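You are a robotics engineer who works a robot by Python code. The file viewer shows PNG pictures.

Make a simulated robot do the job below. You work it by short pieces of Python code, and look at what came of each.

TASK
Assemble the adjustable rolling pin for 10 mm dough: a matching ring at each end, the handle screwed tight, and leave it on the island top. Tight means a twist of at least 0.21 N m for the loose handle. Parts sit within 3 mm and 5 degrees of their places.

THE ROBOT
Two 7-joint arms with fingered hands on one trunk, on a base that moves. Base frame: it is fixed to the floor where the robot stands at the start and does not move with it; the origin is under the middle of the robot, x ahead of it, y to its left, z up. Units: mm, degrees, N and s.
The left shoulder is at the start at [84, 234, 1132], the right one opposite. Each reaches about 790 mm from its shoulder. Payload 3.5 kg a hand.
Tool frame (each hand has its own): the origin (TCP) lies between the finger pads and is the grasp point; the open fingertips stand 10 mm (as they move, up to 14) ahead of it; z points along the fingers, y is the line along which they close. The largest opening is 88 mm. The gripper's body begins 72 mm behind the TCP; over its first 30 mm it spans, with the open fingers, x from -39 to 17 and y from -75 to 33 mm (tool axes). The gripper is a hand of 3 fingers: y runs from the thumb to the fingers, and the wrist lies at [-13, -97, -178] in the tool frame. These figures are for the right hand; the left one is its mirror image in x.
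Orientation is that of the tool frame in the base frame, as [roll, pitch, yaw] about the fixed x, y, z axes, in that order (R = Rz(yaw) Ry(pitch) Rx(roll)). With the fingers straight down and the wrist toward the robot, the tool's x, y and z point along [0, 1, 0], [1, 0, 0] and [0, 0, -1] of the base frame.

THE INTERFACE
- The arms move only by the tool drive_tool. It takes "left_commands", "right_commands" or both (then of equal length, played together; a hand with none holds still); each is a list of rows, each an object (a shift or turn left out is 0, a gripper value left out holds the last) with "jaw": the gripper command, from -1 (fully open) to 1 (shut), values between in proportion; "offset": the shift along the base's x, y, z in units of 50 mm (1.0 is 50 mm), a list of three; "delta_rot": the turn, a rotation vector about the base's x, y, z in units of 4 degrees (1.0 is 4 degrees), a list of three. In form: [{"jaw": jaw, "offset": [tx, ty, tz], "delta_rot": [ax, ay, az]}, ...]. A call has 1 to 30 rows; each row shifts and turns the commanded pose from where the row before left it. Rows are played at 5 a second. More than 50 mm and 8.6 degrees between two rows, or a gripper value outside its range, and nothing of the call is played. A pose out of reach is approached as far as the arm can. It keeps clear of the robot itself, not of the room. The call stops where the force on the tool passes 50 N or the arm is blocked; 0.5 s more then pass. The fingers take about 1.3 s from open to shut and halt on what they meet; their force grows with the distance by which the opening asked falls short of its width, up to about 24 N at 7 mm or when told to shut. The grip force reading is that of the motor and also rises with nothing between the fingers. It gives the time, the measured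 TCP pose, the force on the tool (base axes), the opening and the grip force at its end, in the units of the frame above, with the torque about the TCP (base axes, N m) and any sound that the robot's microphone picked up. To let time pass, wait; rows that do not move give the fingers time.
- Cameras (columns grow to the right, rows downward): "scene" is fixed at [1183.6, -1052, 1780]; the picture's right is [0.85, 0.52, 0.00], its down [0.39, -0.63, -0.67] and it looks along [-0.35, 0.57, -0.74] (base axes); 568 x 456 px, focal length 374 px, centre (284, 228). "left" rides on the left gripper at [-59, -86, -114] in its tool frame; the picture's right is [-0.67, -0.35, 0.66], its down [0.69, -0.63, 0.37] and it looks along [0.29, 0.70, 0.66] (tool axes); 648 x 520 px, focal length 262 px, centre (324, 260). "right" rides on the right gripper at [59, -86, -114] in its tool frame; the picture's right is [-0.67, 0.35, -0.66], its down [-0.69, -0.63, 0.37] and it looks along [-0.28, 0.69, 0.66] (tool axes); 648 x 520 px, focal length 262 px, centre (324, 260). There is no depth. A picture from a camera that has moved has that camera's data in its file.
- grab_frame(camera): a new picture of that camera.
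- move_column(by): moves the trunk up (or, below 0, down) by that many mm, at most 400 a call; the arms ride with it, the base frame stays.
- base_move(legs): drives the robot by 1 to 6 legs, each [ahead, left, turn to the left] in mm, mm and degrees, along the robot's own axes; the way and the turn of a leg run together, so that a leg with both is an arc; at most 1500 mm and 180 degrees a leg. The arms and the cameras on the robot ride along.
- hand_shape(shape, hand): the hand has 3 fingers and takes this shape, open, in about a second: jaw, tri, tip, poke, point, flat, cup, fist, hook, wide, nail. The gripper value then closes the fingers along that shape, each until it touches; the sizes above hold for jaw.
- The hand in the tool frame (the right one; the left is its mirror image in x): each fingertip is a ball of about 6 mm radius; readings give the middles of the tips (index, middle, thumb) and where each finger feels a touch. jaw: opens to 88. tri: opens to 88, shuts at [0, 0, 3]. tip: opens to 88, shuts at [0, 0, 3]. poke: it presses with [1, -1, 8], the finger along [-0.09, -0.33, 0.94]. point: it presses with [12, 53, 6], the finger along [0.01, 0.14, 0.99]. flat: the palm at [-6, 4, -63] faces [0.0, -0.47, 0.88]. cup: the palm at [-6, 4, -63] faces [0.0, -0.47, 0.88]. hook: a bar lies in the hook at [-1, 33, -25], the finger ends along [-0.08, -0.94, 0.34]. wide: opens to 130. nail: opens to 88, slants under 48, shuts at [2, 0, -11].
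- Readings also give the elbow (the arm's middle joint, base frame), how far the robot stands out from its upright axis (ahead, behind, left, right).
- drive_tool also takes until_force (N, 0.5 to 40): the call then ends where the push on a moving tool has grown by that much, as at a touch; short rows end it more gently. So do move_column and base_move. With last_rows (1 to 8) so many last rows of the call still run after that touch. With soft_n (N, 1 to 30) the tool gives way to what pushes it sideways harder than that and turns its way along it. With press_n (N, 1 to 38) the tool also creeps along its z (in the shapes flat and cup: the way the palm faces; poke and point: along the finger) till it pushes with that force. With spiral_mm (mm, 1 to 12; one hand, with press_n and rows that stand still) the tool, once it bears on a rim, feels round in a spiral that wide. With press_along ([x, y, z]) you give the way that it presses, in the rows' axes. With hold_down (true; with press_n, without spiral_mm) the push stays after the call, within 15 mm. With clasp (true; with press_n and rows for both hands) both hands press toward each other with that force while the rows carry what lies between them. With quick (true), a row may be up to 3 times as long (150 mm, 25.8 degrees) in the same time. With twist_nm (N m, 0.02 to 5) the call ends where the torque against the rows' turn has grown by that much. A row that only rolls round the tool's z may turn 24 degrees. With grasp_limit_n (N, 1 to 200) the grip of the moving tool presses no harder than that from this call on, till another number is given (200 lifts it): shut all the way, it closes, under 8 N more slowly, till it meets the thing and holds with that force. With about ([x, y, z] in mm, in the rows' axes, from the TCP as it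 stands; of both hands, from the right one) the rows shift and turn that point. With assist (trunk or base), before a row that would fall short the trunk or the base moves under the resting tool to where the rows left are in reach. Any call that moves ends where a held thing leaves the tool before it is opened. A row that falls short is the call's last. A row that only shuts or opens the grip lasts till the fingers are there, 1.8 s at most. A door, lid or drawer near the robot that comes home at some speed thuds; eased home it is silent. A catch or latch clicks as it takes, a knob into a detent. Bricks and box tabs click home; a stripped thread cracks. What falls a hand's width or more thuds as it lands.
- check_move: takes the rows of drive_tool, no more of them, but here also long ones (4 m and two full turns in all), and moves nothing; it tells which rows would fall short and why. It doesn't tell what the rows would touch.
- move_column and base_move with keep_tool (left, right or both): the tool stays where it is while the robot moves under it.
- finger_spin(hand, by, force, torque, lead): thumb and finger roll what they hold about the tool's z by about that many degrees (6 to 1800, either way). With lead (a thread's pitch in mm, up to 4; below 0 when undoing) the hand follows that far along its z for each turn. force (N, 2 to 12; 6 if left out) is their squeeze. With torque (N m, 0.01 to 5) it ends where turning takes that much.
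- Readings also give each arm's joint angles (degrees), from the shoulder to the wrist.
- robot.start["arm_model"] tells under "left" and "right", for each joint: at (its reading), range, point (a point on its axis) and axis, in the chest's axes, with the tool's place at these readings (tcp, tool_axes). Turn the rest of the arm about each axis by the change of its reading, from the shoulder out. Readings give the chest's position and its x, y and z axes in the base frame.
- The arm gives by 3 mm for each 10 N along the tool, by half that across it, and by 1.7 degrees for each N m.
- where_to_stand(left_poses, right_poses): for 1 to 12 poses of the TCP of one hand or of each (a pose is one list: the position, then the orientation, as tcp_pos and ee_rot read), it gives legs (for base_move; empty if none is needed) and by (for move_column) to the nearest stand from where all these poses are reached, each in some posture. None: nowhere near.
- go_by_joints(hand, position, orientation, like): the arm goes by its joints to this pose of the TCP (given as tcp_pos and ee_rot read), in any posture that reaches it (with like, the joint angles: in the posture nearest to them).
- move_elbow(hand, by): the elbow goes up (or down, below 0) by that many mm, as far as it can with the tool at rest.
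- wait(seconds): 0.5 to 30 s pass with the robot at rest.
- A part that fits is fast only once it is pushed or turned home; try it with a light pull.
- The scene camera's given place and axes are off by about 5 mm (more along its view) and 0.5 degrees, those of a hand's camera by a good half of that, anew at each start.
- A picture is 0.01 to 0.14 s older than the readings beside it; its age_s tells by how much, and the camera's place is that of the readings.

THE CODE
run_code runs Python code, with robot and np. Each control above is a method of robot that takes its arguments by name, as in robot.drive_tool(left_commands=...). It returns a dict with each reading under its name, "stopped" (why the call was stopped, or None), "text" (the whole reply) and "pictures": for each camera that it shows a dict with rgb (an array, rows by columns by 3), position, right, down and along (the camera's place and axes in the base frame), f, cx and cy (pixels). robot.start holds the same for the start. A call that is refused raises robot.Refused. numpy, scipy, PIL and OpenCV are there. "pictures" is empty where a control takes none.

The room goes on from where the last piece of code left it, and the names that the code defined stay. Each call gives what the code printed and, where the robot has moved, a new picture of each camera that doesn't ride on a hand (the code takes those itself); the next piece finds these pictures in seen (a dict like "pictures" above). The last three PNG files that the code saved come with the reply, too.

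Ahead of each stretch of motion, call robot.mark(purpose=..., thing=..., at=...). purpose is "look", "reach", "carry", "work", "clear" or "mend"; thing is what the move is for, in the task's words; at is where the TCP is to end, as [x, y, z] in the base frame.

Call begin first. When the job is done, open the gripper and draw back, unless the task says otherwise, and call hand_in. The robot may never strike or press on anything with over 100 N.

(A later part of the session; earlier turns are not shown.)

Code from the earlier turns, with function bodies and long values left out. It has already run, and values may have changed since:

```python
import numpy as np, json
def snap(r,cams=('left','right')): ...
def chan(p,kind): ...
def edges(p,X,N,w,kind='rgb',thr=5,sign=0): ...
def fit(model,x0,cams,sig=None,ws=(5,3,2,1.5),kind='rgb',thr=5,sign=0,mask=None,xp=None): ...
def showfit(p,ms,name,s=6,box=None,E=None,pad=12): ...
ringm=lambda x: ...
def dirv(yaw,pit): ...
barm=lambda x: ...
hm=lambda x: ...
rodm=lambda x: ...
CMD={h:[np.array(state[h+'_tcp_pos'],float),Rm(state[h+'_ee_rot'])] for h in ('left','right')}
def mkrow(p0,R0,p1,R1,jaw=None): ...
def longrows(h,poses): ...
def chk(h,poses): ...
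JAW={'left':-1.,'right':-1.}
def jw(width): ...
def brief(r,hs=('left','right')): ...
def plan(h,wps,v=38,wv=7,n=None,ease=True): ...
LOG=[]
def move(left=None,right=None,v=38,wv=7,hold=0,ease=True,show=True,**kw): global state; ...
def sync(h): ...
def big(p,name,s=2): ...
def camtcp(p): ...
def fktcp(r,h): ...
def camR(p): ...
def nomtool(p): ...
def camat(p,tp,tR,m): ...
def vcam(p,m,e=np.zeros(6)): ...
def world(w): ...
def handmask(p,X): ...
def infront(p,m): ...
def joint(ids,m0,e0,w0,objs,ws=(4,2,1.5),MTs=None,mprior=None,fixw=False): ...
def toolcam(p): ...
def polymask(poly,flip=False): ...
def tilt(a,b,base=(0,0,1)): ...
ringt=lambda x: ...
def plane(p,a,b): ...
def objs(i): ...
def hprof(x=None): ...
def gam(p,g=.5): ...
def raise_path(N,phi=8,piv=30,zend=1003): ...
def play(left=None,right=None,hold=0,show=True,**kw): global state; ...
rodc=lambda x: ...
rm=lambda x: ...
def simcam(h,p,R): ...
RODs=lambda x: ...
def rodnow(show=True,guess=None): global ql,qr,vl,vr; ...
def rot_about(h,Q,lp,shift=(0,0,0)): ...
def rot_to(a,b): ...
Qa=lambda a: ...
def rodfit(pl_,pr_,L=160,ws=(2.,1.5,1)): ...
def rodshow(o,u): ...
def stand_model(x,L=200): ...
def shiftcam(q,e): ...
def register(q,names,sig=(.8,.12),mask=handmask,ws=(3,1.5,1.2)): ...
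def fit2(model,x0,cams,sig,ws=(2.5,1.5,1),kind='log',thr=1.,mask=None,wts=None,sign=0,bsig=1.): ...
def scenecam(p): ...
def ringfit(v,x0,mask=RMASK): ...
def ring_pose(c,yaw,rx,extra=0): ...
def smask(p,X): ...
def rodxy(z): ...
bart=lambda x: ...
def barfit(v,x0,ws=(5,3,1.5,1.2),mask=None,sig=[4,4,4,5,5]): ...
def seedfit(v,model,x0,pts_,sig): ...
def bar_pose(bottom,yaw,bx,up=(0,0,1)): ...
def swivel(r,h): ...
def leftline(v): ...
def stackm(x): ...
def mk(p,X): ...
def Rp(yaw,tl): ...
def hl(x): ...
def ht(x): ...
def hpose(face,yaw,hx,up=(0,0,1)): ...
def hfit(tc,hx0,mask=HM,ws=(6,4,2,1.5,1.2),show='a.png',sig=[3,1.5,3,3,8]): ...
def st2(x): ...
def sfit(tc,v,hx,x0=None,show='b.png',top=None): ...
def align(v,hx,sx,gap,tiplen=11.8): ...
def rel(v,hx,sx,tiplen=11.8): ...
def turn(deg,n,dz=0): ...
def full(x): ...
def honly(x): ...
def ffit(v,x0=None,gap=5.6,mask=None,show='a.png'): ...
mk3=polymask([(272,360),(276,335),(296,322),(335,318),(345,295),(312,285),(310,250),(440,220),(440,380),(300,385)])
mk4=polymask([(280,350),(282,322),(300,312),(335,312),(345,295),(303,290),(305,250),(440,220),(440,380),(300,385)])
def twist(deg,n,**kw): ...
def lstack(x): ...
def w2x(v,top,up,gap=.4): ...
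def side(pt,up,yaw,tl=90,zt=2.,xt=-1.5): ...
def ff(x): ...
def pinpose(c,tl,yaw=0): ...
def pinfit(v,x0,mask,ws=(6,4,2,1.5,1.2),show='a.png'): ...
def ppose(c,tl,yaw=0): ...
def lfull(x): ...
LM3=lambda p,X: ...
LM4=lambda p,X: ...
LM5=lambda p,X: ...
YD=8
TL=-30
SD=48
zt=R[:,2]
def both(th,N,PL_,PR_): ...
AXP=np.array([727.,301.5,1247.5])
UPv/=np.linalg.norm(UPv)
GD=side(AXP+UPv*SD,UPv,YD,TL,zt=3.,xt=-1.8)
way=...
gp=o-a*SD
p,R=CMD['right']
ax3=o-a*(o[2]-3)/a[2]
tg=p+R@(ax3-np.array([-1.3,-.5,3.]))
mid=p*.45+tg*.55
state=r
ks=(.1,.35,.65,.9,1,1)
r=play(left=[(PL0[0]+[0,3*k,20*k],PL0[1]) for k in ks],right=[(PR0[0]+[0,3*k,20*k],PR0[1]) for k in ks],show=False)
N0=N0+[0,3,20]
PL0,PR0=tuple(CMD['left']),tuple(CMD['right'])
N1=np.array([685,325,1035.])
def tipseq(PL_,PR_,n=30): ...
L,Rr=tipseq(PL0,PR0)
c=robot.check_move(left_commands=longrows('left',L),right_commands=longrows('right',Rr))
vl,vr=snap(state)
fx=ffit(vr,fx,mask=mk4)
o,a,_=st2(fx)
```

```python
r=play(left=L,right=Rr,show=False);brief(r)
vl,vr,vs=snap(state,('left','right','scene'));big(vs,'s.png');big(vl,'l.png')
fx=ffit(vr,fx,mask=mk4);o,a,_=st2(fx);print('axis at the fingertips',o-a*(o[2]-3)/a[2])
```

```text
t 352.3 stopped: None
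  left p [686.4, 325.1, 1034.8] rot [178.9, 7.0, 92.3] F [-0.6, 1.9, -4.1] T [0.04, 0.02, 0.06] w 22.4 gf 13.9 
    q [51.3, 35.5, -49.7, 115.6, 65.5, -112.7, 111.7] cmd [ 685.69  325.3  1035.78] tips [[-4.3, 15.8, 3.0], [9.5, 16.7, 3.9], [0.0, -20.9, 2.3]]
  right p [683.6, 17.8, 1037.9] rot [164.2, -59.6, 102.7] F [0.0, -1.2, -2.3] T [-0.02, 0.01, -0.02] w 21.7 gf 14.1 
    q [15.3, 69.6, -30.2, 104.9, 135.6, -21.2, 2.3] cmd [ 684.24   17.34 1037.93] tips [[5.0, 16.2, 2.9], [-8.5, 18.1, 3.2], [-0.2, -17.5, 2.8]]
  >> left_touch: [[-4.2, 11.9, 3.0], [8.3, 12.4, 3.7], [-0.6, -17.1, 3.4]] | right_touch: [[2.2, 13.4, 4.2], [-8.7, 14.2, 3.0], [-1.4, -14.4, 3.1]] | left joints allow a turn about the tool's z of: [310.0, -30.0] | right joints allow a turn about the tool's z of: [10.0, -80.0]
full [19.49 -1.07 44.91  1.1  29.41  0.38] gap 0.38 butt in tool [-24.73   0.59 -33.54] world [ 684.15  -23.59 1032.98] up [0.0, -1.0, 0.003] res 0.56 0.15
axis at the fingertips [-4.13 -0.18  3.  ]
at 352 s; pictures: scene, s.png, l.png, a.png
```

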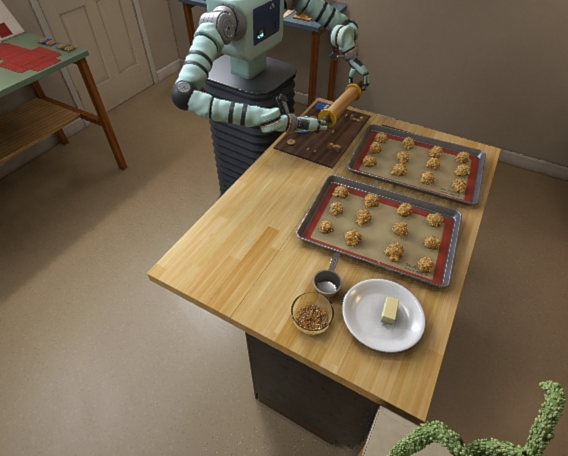

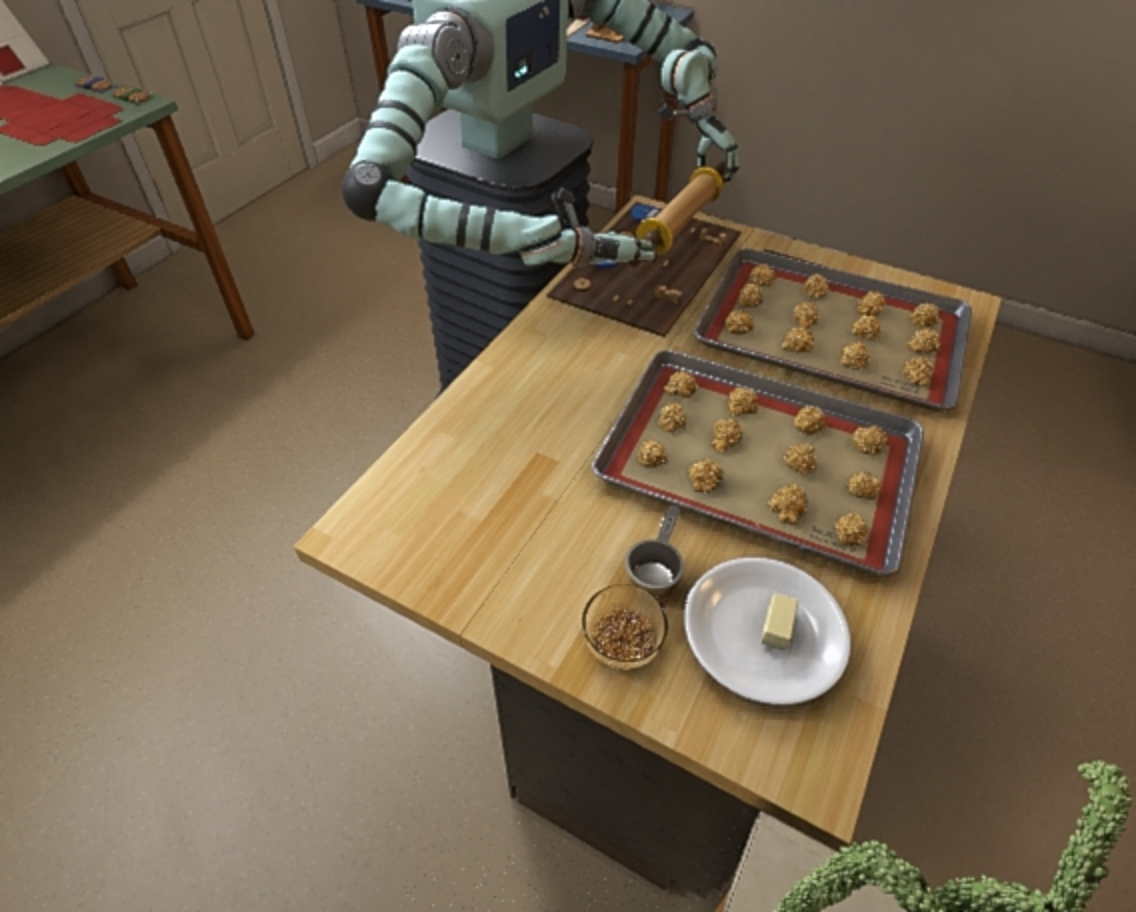

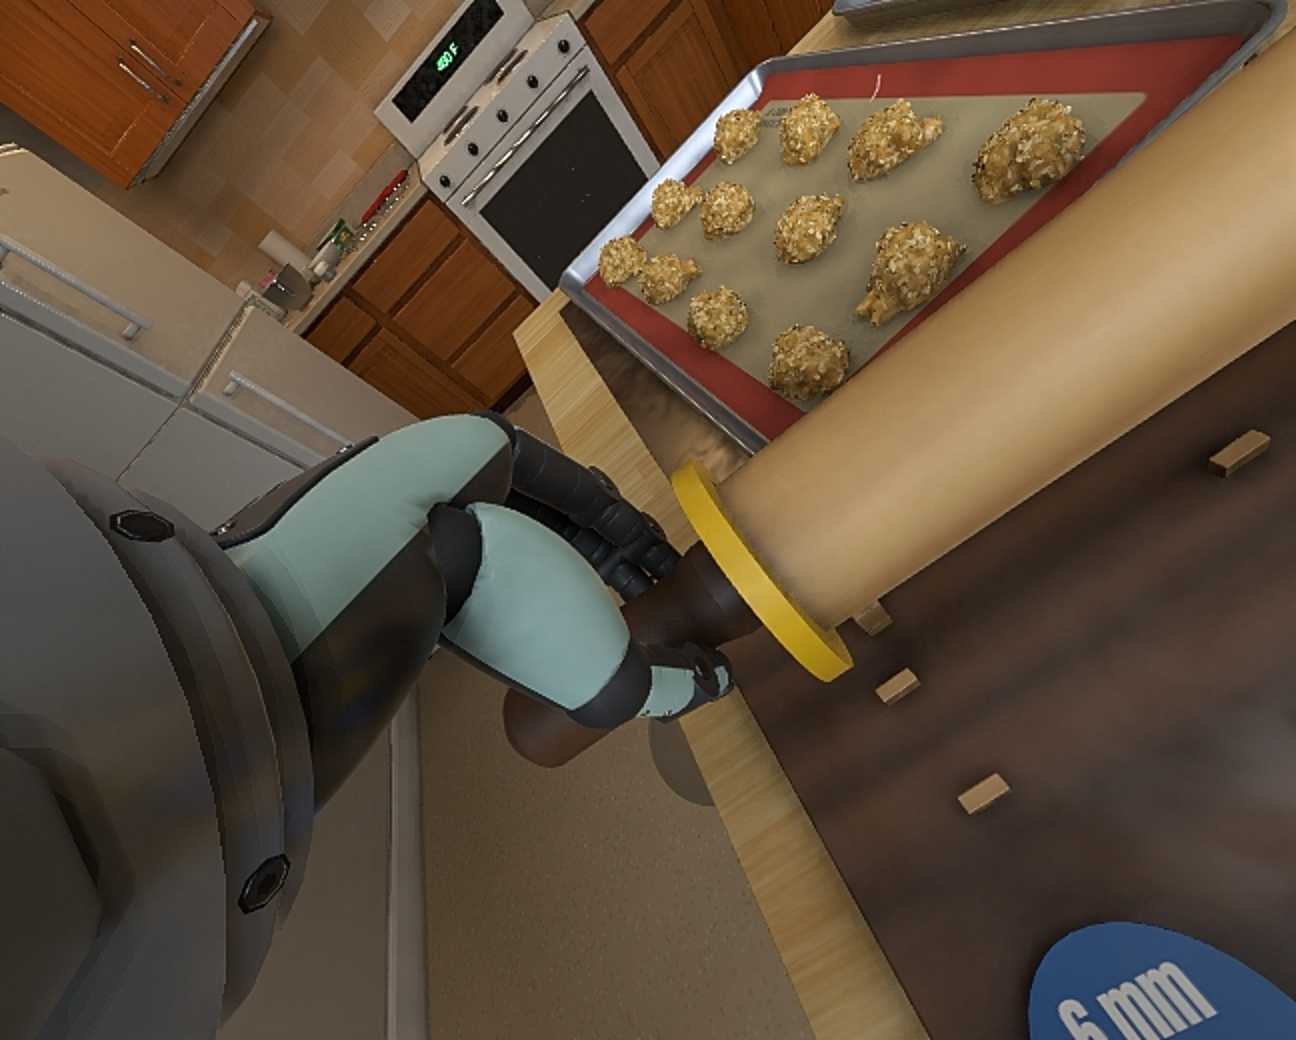

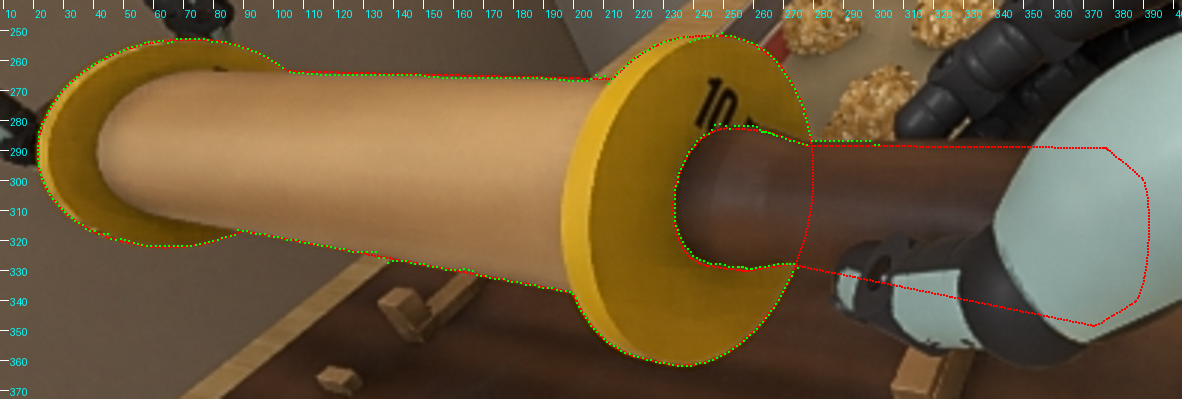

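```python
robot.mark(purpose='carry',thing='rolling pin',at=[682,-455,953])
r=robot.base_move(legs=[[0,-472,0]]);state=r;LOG.append(r);sync('left');sync('right');brief(r);print(r['robot x, y, heading'],r['right_elbow'],r['left_elbow'])
vl,vr,vs=snap(state,('left','right','scene'));big(vs,'s.png');big(vl,'l.png')
fx=ffit(vr,fx,mask=mk4);o,a,_=st2(fx);print('axis at the fingertips',o-a*(o[2]-3)/a[2])
T_=vr['tcp']+vr['R']@o;A_=vr['R']@a;print('ring 2',T_+A_*3.5,'ring 1',T_+A_*230.5,'ends',T_-A_*88,T_+A_*322)
```

```text
t 355.2 stopped: None
  left p [683.1, -135.8, 1034.2] rot [178.7, 7.3, 92.4] F [-0.1, 2.9, -4.2] T [-0.02, 0.03, -0.01] w 22.1 gf 14.2 
    q [51.2, 35.6, -49.6, 115.6, 65.5, -112.5, 111.7] cmd [ 683.1 -135.8 1034.2] tips [[-4.3, 15.8, 3.0], [8.9, 16.6, 4.0], [0.0, -20.9, 2.3]]
  right p [682.3, -445.7, 1040.5] rot [164.0, -59.4, 103.1] F [-0.6, -2.0, -2.1] T [0.0, -0.05, 0.04] w 22.2 gf 13.6 
    q [15.4, 69.7, -30.3, 105.0, 135.5, -21.1, 2.4] cmd [ 682.3 -445.7 1040.5] tips [[5.0, 16.2, 2.9], [-8.5, 18.1, 3.2], [0.6, -18.6, 3.2]]
  >> left_touch: [[-5.0, 12.3, 3.1], [8.9, 12.9, 2.9], [0.1, -16.7, 2.8]] | right_touch: [[3.7, 12.7, 4.1], [-8.6, 14.0, 2.8], [-0.8, -14.2, 2.4]]
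[214.0, -201.6, -0.1] [309.5, -717.0, 1167.6] [486.8, 154.9, 1132.7]
full [19.66 -0.68 45.09  1.08 29.26  0.54] gap 0.54 butt in tool [-24.44   0.94 -33.62] world [ 683.33 -487.02 1036.05] up [0.004, -1.0, 0.009] res 0.39 0.2
axis at the fingertips [-3.92  0.19  3.  ]
ring 2 [ 682.99 -393.29 1035.23] ring 1 [ 682.17 -166.3  1033.25] ends [ 683.32 -484.79 1036.03] [ 681.83  -74.81 1032.45]
at 355 s; pictures: scene, s.png, l.png, a.png
```

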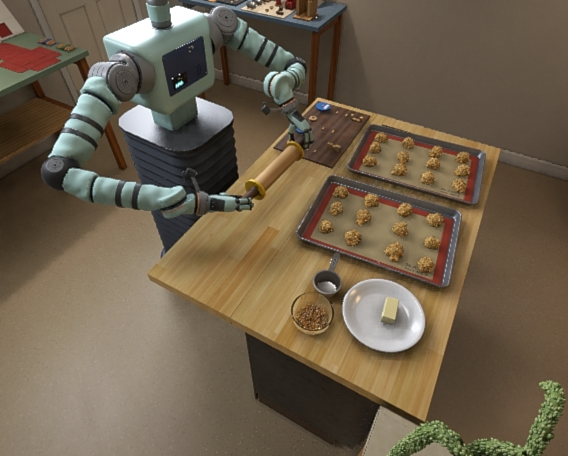

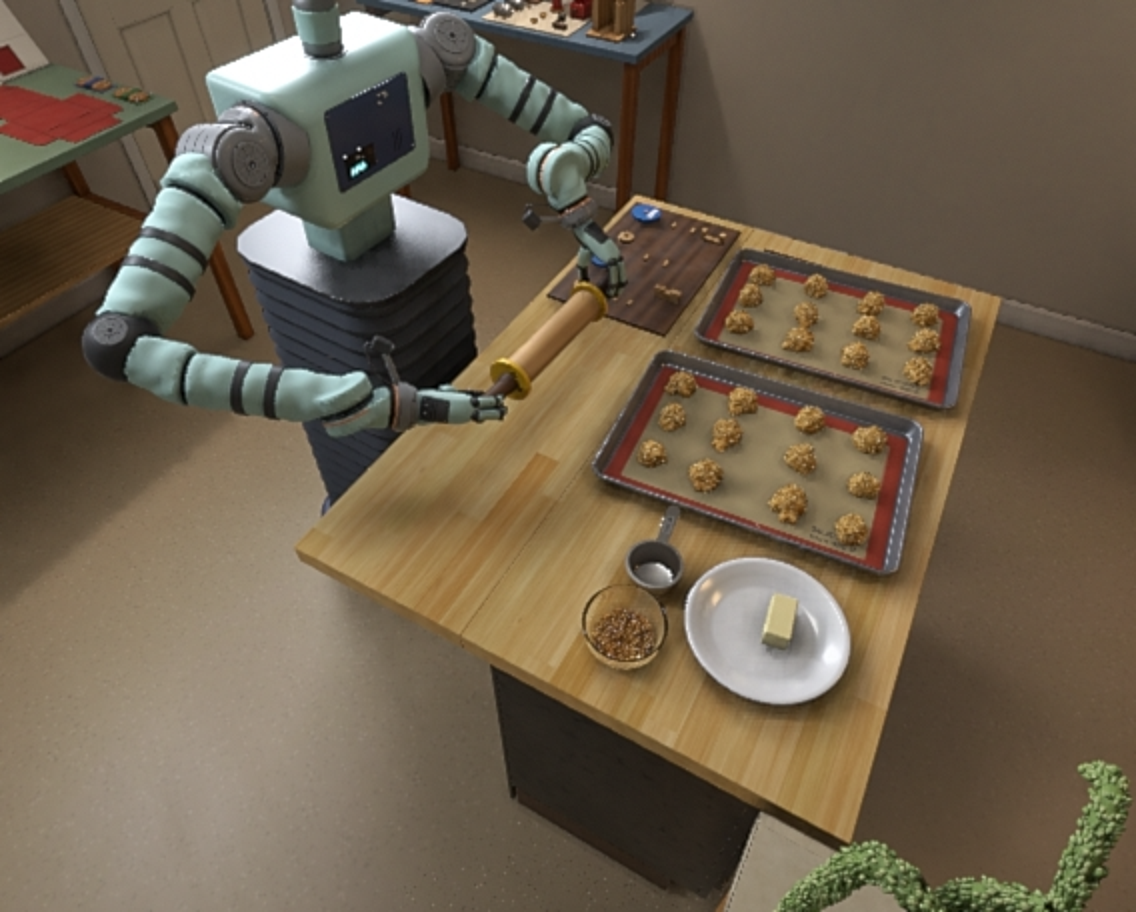

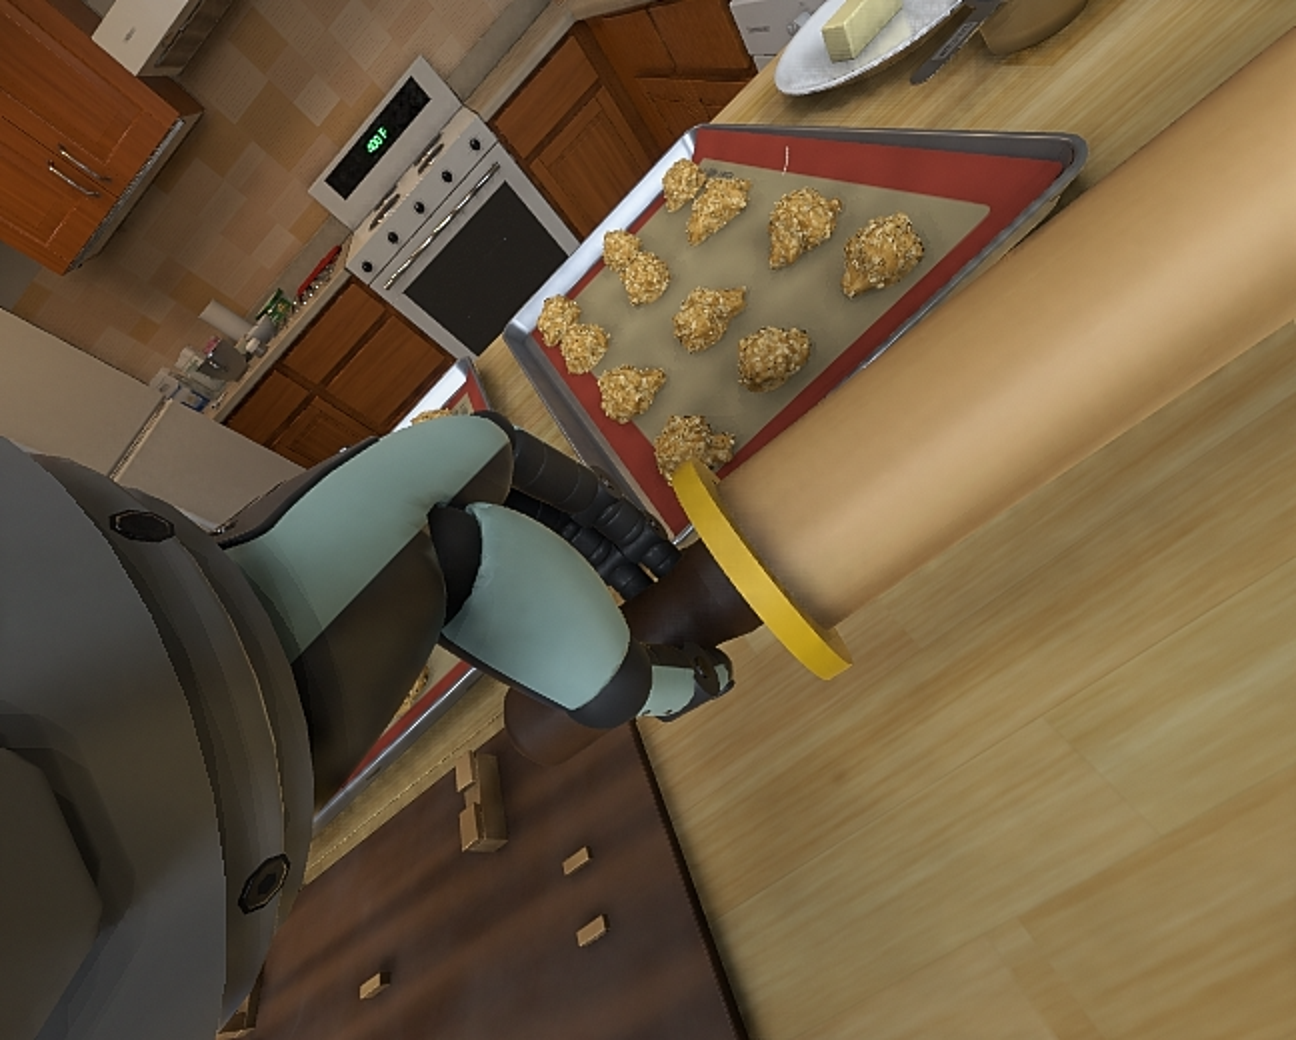

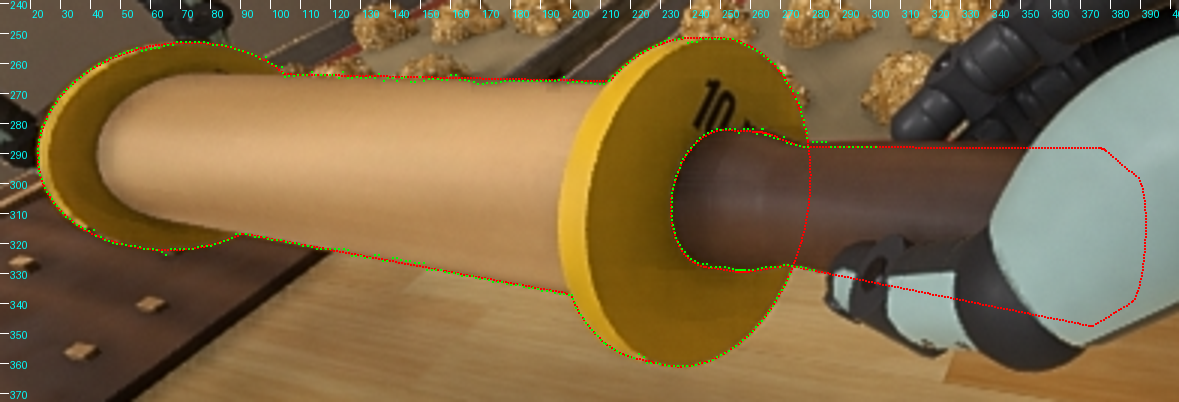

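```python
pl,Rl=CMD['left'];pr,Rr_=CMD['right']
robot.mark(purpose='carry',thing='rolling pin',at=[682,-457,955])
r=move(left=[(pl+[0,-10,-76],Rl)],right=[(pr+[0,-11,-78],Rr_)],v=18,show=False);brief(r)
pl,Rl=CMD['left'];pr,Rr_=CMD['right']
ks=np.arange(1,9)*1.5
r=play(left=[(pl+[0,0,-k],Rl) for k in ks],right=[(pr+[0,0,-k],Rr_) for k in ks],until_force=2,show=False);brief(r)
vl,vr=snap(state);big(vl,'l.png');big(vr,'r.png')
fx=ffit(vr,fx,mask=mk4,show=None);o,a,_=st2(fx);T_=vr['tcp']+vr['R']@o;A_=vr['R']@a;print('ring 2',T_+A_*3.5,'ring 1',T_+A_*230.5)
```

```text
t 357.1 stopped: None
  left p [685.0, -147.5, 960.3] rot [178.8, 7.1, 92.5] F [-0.1, -0.6, -3.5] T [0.0, 0.01, -0.01] w 22.1 gf 14.5 
    q [45.4, 32.3, -55.4, 108.9, 50.8, -100.4, 106.8] cmd [ 683.1 -145.8  958.2] tips [[-4.3, 15.8, 3.0], [8.9, 16.6, 4.0], [-0.6, -21.1, 2.8]]
  right p [680.7, -457.8, 960.8] rot [164.0, -59.5, 103.2] F [-1.1, 0.3, -1.8] T [0.01, -0.03, 0.01] w 21.5 gf 14.6 
    q [10.0, 56.1, -25.2, 92.6, 137.0, -31.0, -8.4] cmd [ 682.3 -456.7  962.5] tips [[5.0, 16.2, 2.9], [-8.5, 18.1, 3.2], [0.6, -18.6, 3.2]]
  >> left_touch: [[-4.9, 11.4, 2.7], [9.9, 12.9, 3.6], [-0.9, -16.5, 3.5]] | right_touch: [[3.1, 12.8, 3.4], [-8.9, 14.2, 2.6], [0.7, -13.7, 2.6]] | left joints allow a turn about the tool's z of: [300.0, -50.0] | right joints allow a turn about the tool's z of: [20.0, -80.0]
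t 359.0 stopped: stopped in row 7 (right hand): the force on the tool changed by as much as was asked; the commanded pose now lies on the row's line, as far along as the tool got
  left p [683.8, -148.6, 952.2] rot [178.8, 7.0, 92.5] F [0.0, -0.3, -4.1] T [-0.01, 0.01, 0.01] w 22.1 gf 13.6 
    q [44.7, 32.0, -56.0, 108.0, 49.3, -99.0, 106.3] cmd [ 683.8 -148.6  952.2] tips [[-4.3, 15.8, 3.0], [8.9, 16.6, 4.0], [-0.6, -21.1, 2.8]]
  right p [682.1, -457.8, 954.3] rot [163.9, -59.6, 103.1] F [0.0, 0.5, -1.5] T [-0.02, 0.02, 0.03] w 21.4 gf 14.5 
    q [9.9, 54.9, -25.0, 91.3, 137.0, -31.8, -9.2] cmd [ 682.1 -457.8  954.3] tips [[5.0, 16.2, 2.9], [-9.4, 19.2, 3.1], [0.6, -18.6, 3.2]]
  >> left_touch: [[-5.0, 12.6, 3.6], [9.3, 12.9, 2.7], [-1.2, -16.5, 3.8]] | right_touch: [[4.2, 12.3, 4.4], [-9.0, 14.8, 2.9], [-0.5, -14.3, 2.6]] | left joints allow a turn about the tool's z of: [300.0, -60.0] | right joints allow a turn about the tool's z of: [30.0, -90.0] | stopped in row 7 (right hand): the force on the tool changed by as much as was asked; the commanded pose now lies on the row's line, as far along as the tool got
full [19.98 -0.12 45.48  1.14 29.65  0.59] gap 0.59 butt in tool [-24.69   1.6  -32.97] world [ 683.8  -498.67  949.26] up [0.004, -1.0, -0.002] res 0.42 0.2
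ring 2 [ 683.41 -404.88  949.4 ] ring 1 [ 682.49 -177.89  949.75]
at 359 s; pictures: scene, l.png, r.png
```

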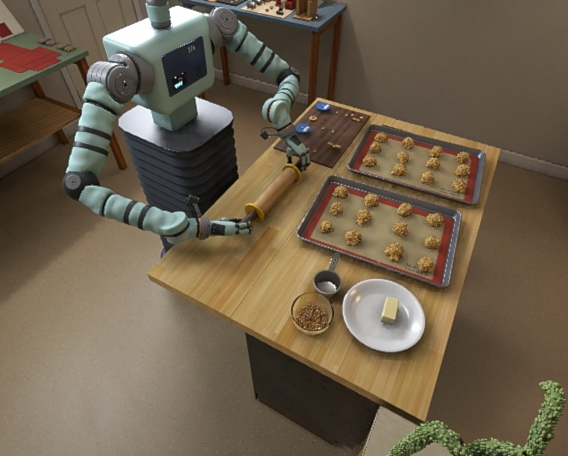

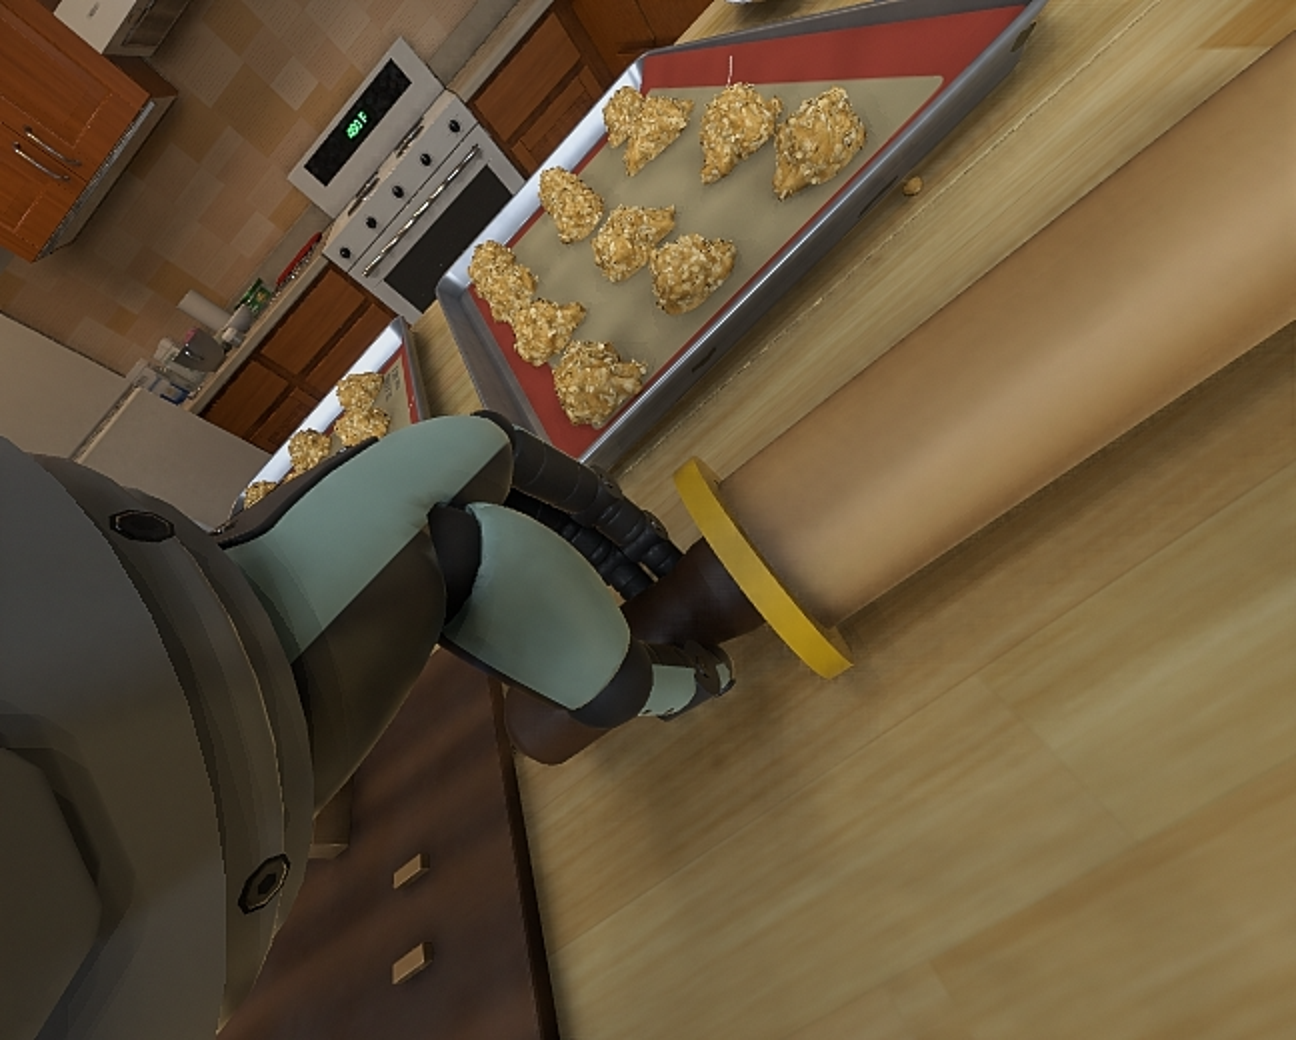

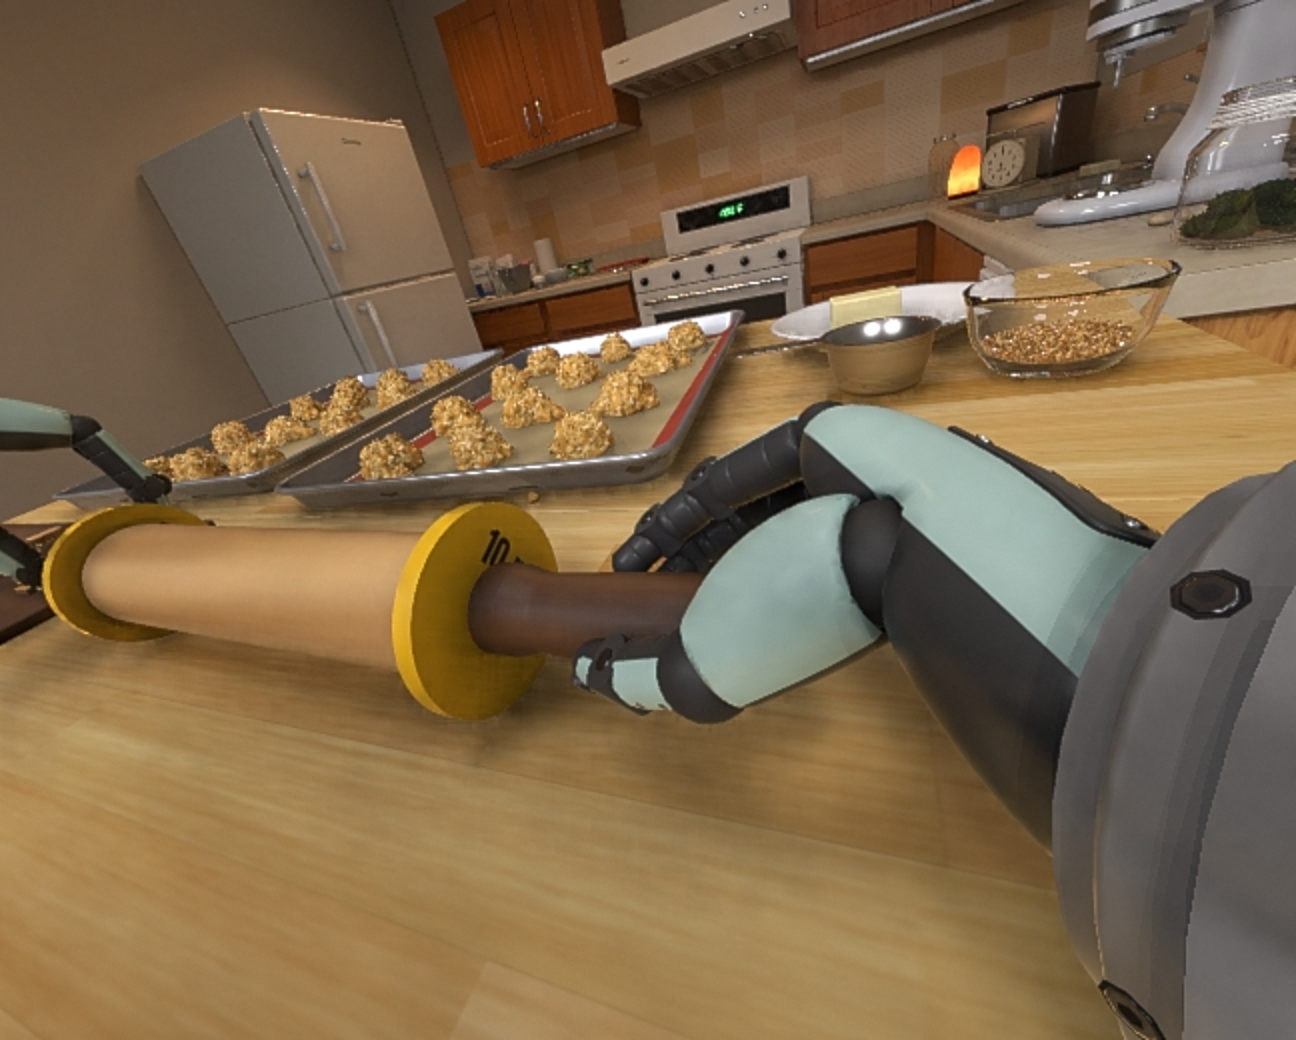

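```python
pl,Rl=CMD['left'];pr,Rr_=CMD['right']
r=play(left=[(pl+[0,0,-1.3],Rl),(pl+[0,0,-2.6],Rl)],right=[(pr+[0,0,-.9],Rr_),(pr+[0,0,-1.8],Rr_)],hold=3,show=False);brief(r)
```

```text
t 360.1 stopped: None
  left p [683.1, -148.0, 949.7] rot [178.7, 7.1, 92.4] F [0.7, 0.2, 3.3] T [-0.01, 0.01, -0.02] w 22.5 gf 14.0 
    q [44.6, 32.0, -56.1, 107.7, 48.9, -98.5, 106.0] cmd [ 683.8 -148.6  949.6] tips [[-4.3, 15.8, 3.0], [8.9, 16.6, 4.0], [-0.6, -21.1, 2.8]]
  right p [682.0, -458.8, 954.0] rot [163.7, -59.6, 103.3] F [0.1, 0.2, 1.9] T [0.01, -0.03, 0.03] w 21.5 gf 14.0 
    q [10.0, 54.6, -24.9, 90.9, 137.1, -32.1, -9.4] cmd [ 682.1 -457.8  952.5] tips [[6.2, 15.8, 3.6], [-9.4, 19.2, 3.1], [0.6, -18.6, 3.2]]
  >> left_mean force: [0.85, -0.33, 2.39] | left_touch: [[-4.7, 11.9, 2.7], [9.0, 13.4, 3.3], [-0.6, -16.9, 3.7]] | right_mean force: [-0.11, 0.2, 1.3] | right_touch: [[4.2, 13.1, 3.6], [-9.0, 15.2, 2.4], [0.0, -14.1, 3.9]] | left joints allow a turn about the tool's z of: [300.0, -70.0] | right joints allow a turn about the tool's z of: [30.0, -90.0]
at 360 s; pictures: scene
```

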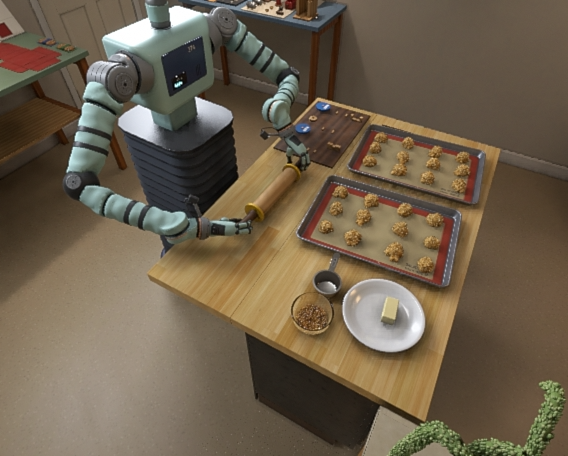

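```python
robot.mark(purpose='clear',thing='rolling pin',at=[640,-520,1060])
r=robot.drive_tool(left_commands=[{'jaw':1}]*2,right_commands=[{'jaw':1}]*2,grasp_limit_n=5);state=r;LOG.append(r)
r=robot.drive_tool(right_commands=[{'jaw':jw(50)}]);state=r;LOG.append(r);JAW['right']=jw(50);brief(r)
r=robot.drive_tool(left_commands=[{'jaw':jw(40)}]);state=r;LOG.append(r);JAW['left']=jw(40);brief(r)
va,=snap(state,('right',));fa=ffit(va,fx,mask=mk3,show=None)
r=robot.wait(seconds=1);state=r;LOG.append(r);brief(r)
vl,vr=snap(state);fx=ffit(vr,fa,mask=mk3);big(vl,'l.png')
```

```text
t 362.7 stopped: None
  left p [683.1, -148.0, 949.4] rot [178.8, 7.1, 92.5] F [-0.2, 0.3, 2.3] T [0.01, -0.01, -0.03] w 23.9 gf 5.3 
    q [44.6, 32.0, -56.1, 107.7, 48.9, -98.5, 106.0] cmd [ 683.8 -148.6  949.6] tips [[-4.3, 15.8, 3.0], [8.9, 16.6, 4.0], [-1.5, -22.3, 2.4]]
  right p [682.5, -459.0, 954.2] rot [164.3, -59.6, 102.9] F [-0.2, 0.4, 0.5] T [0.02, -0.04, -0.02] w 48.5 gf 0.1 
    q [10.1, 54.7, -25.0, 90.9, 137.0, -32.0, -9.3] cmd [ 682.1 -457.8  952.5] tips [[6.0, 30.4, 2.9], [-9.0, 31.5, 2.7], [0.1, -30.9, 3.2]]
  >> left_mean force: [0.16, 0.32, 2.6] | left_touch: [[-4.6, 10.8, 3.4], [10.2, 12.4, 2.9], [-1.1, -18.5, 2.3]] | right_mean force: [0.01, 0.16, 0.28] | right joints allow a turn about the tool's z of: [30.0, -90.0]
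t 364.8 stopped: None
  left p [683.3, -147.9, 950.2] rot [178.8, 7.1, 92.5] F [0.8, -0.4, -0.6] T [0.01, 0.01, 0.02] w 38.6 gf 0.0 
    q [44.6, 32.0, -55.9, 107.8, 49.1, -98.8, 106.0] cmd [ 683.8 -148.6  949.6] tips [[-5.4, 26.3, 3.6], [10.0, 26.1, 4.2], [0.2, -27.0, 3.0]]
  right p [682.0, -458.8, 953.8] rot [164.3, -59.6, 102.9] F [0.6, 0.6, 0.4] T [-0.01, 0.03, -0.01] w 48.4 gf 0.1 
    q [10.0, 54.7, -25.0, 91.0, 137.0, -32.0, -9.3] cmd [ 682.1 -457.8  952.5] tips [[6.0, 30.4, 2.9], [-9.0, 31.5, 2.7], [0.1, -30.9, 3.2]]
  >> left_mean force: [0.29, -0.1, -0.33] | right_mean force: [0.28, 0.0, 0.01] | left joints allow a turn about the tool's z of: [300.0, -60.0]
full [19.23  4.43 45.83  1.   29.78  0.97] gap 0.97 butt in tool [-25.8    5.94 -32.85] world [ 688.22 -500.17  948.36] up [0.005, -1.0, -0.003] res 0.2 0.35
t 365.8 stopped: None
  left p [683.4, -147.9, 950.2] rot [178.8, 7.1, 92.5] F [0.4, 0.5, 1.2] T [0.01, -0.01, 0.0] w 38.9 gf 0.0 
    q [44.6, 32.0, -55.9, 107.8, 49.1, -98.8, 106.0] cmd [ 683.8 -148.6  949.6] tips [[-5.4, 26.3, 3.6], [10.0, 26.1, 4.2], [0.2, -27.0, 3.0]]
  right p [682.0, -458.8, 953.7] rot [164.3, -59.6, 102.9] F [-0.4, 0.2, -0.2] T [0.01, -0.03, 0.03] w 48.4 gf 0.0 
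    q [10.0, 54.7, -25.0, 91.0, 137.0, -32.0, -9.3] cmd [ 682.1 -457.8  952.5] tips [[6.0, 30.4, 2.9], [-9.0, 31.5, 2.7], [0.1, -30.9, 3.2]]
  >> left_mean force: [0.05, 0.09, -0.07] | right_mean force: [-0.05, -0.02, -0.03]
full [19.33  4.33 45.76  1.   29.78  0.98] gap 0.98 butt in tool [-25.71   5.84 -32.93] world [ 688.1  -500.2   948.37] up [0.005, -1.0, -0.003] res 0.23 0.3
at 366 s; pictures: scene, a.png, l.png
```

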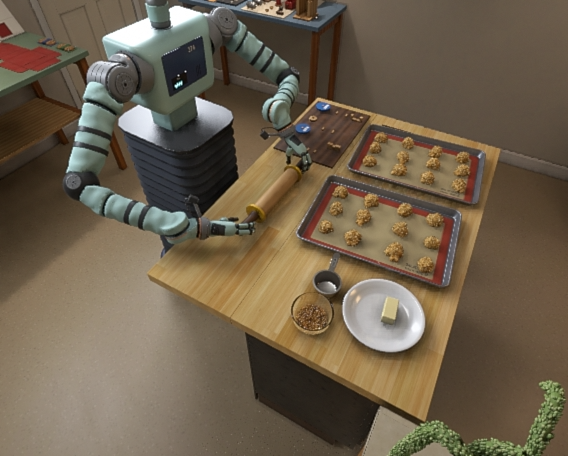

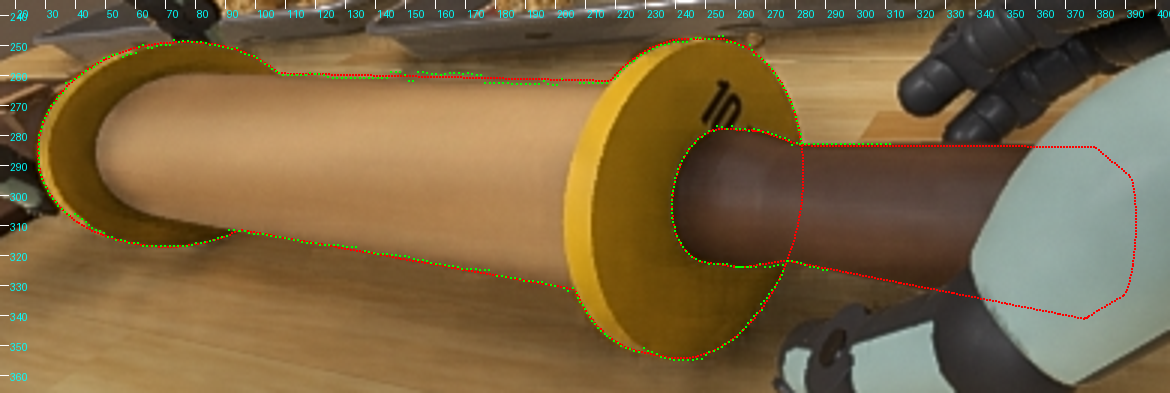

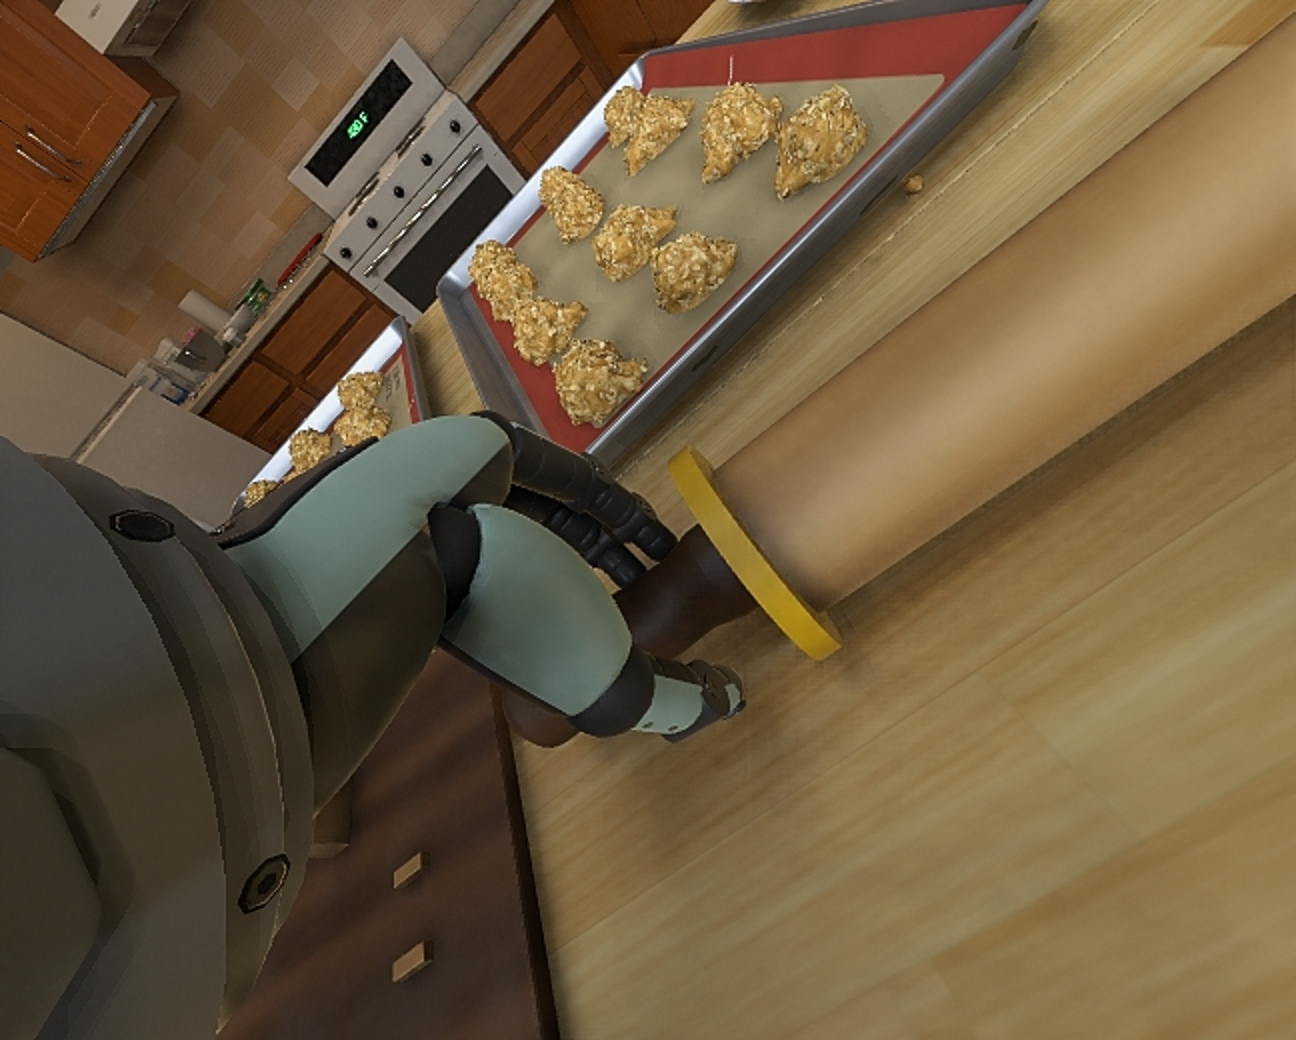

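```python
pl,Rl=CMD['left'];pr,Rr_=CMD['right']
lw=[(pl-Rl[:,2]*6+[2,0,0],Rl,jw(60)),(pl-Rl[:,2]*45+[2,0,0],Rl,jw(76)),(pl+[-40,30,125],Rl,-1)]
rw=[(pr-Rr_[:,2]*6+[2,0,1],Rr_,jw(66)),(pr-Rr_[:,2]*40+[2,0,18],Rr_,jw(78)),(pr+[-35,-65,115],Rr_,-1)]
c=robot.check_move(left_commands=longrows('left',[w[:2] for w in lw]),right_commands=longrows('right',[w[:2] for w in rw]));print(c['text'])
if c['text'].startswith('every'):
    robot.mark(purpose='clear',thing='rolling pin',at=[float(v) for v in rw[-1][0]])
    r=robot.drive_tool(left_commands=[{'jaw':jw(58)}],right_commands=[{'jaw':jw(62)}]);state=r;LOG.append(r);JAW['left']=jw(58);JAW['right']=jw(62)
    r=move(left=lw,right=rw,v=22,show=False);brief(r)
    vl,vr,vs=snap(state,('left','right','scene'));big(vl,'l.png');big(vr,'r.png');big(vs,'s.png')
```

```text
every row is in reach
left fingertips at the last pose, as now bent (base frame): [[670.0, -123.0, 1070.0], [669.0, -108.0, 1068.0], [617.0, -120.0, 1069.0]]
right fingertips at the last pose, as now bent (base frame): [[677.0, -517.0, 1075.0], [678.0, -526.0, 1062.0], [616.0, -520.0, 1061.0]]
t 368.9 stopped: None
  left p [642.9, -120.5, 1074.0] rot [178.6, 7.1, 92.5] F [0.1, -0.2, -0.4] T [-0.01, -0.01, 0.03] w 86.2 gf 0.0 
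    q [51.7, 40.2, -46.2, 127.3, 77.4, -124.7, 121.9] cmd [ 643.8 -118.6 1074.6] tips [[-5.1, 48.4, 2.7], [8.9, 48.7, 2.8], [0.5, -49.7, 0.7]]
  right p [645.3, -522.8, 1066.9] rot [164.3, -59.6, 102.9] F [-0.5, 0.1, -0.4] T [0.0, -0.01, 0.0] w 86.2 gf 0.0 
    q [-1.9, 71.4, -7.3, 104.1, 144.6, -37.8, 2.3] cmd [ 647.1 -522.8 1067.5] tips [[4.9, 48.8, 1.4], [-9.3, 49.5, 3.2], [0.2, -50.2, 1.6]]
  >> left joints allow a turn about the tool's z of: [170.0, -30.0] | right joints allow a turn about the tool's z of: [130.0, -70.0]
at 369 s; pictures: scene, l.png, r.png, s.png
```

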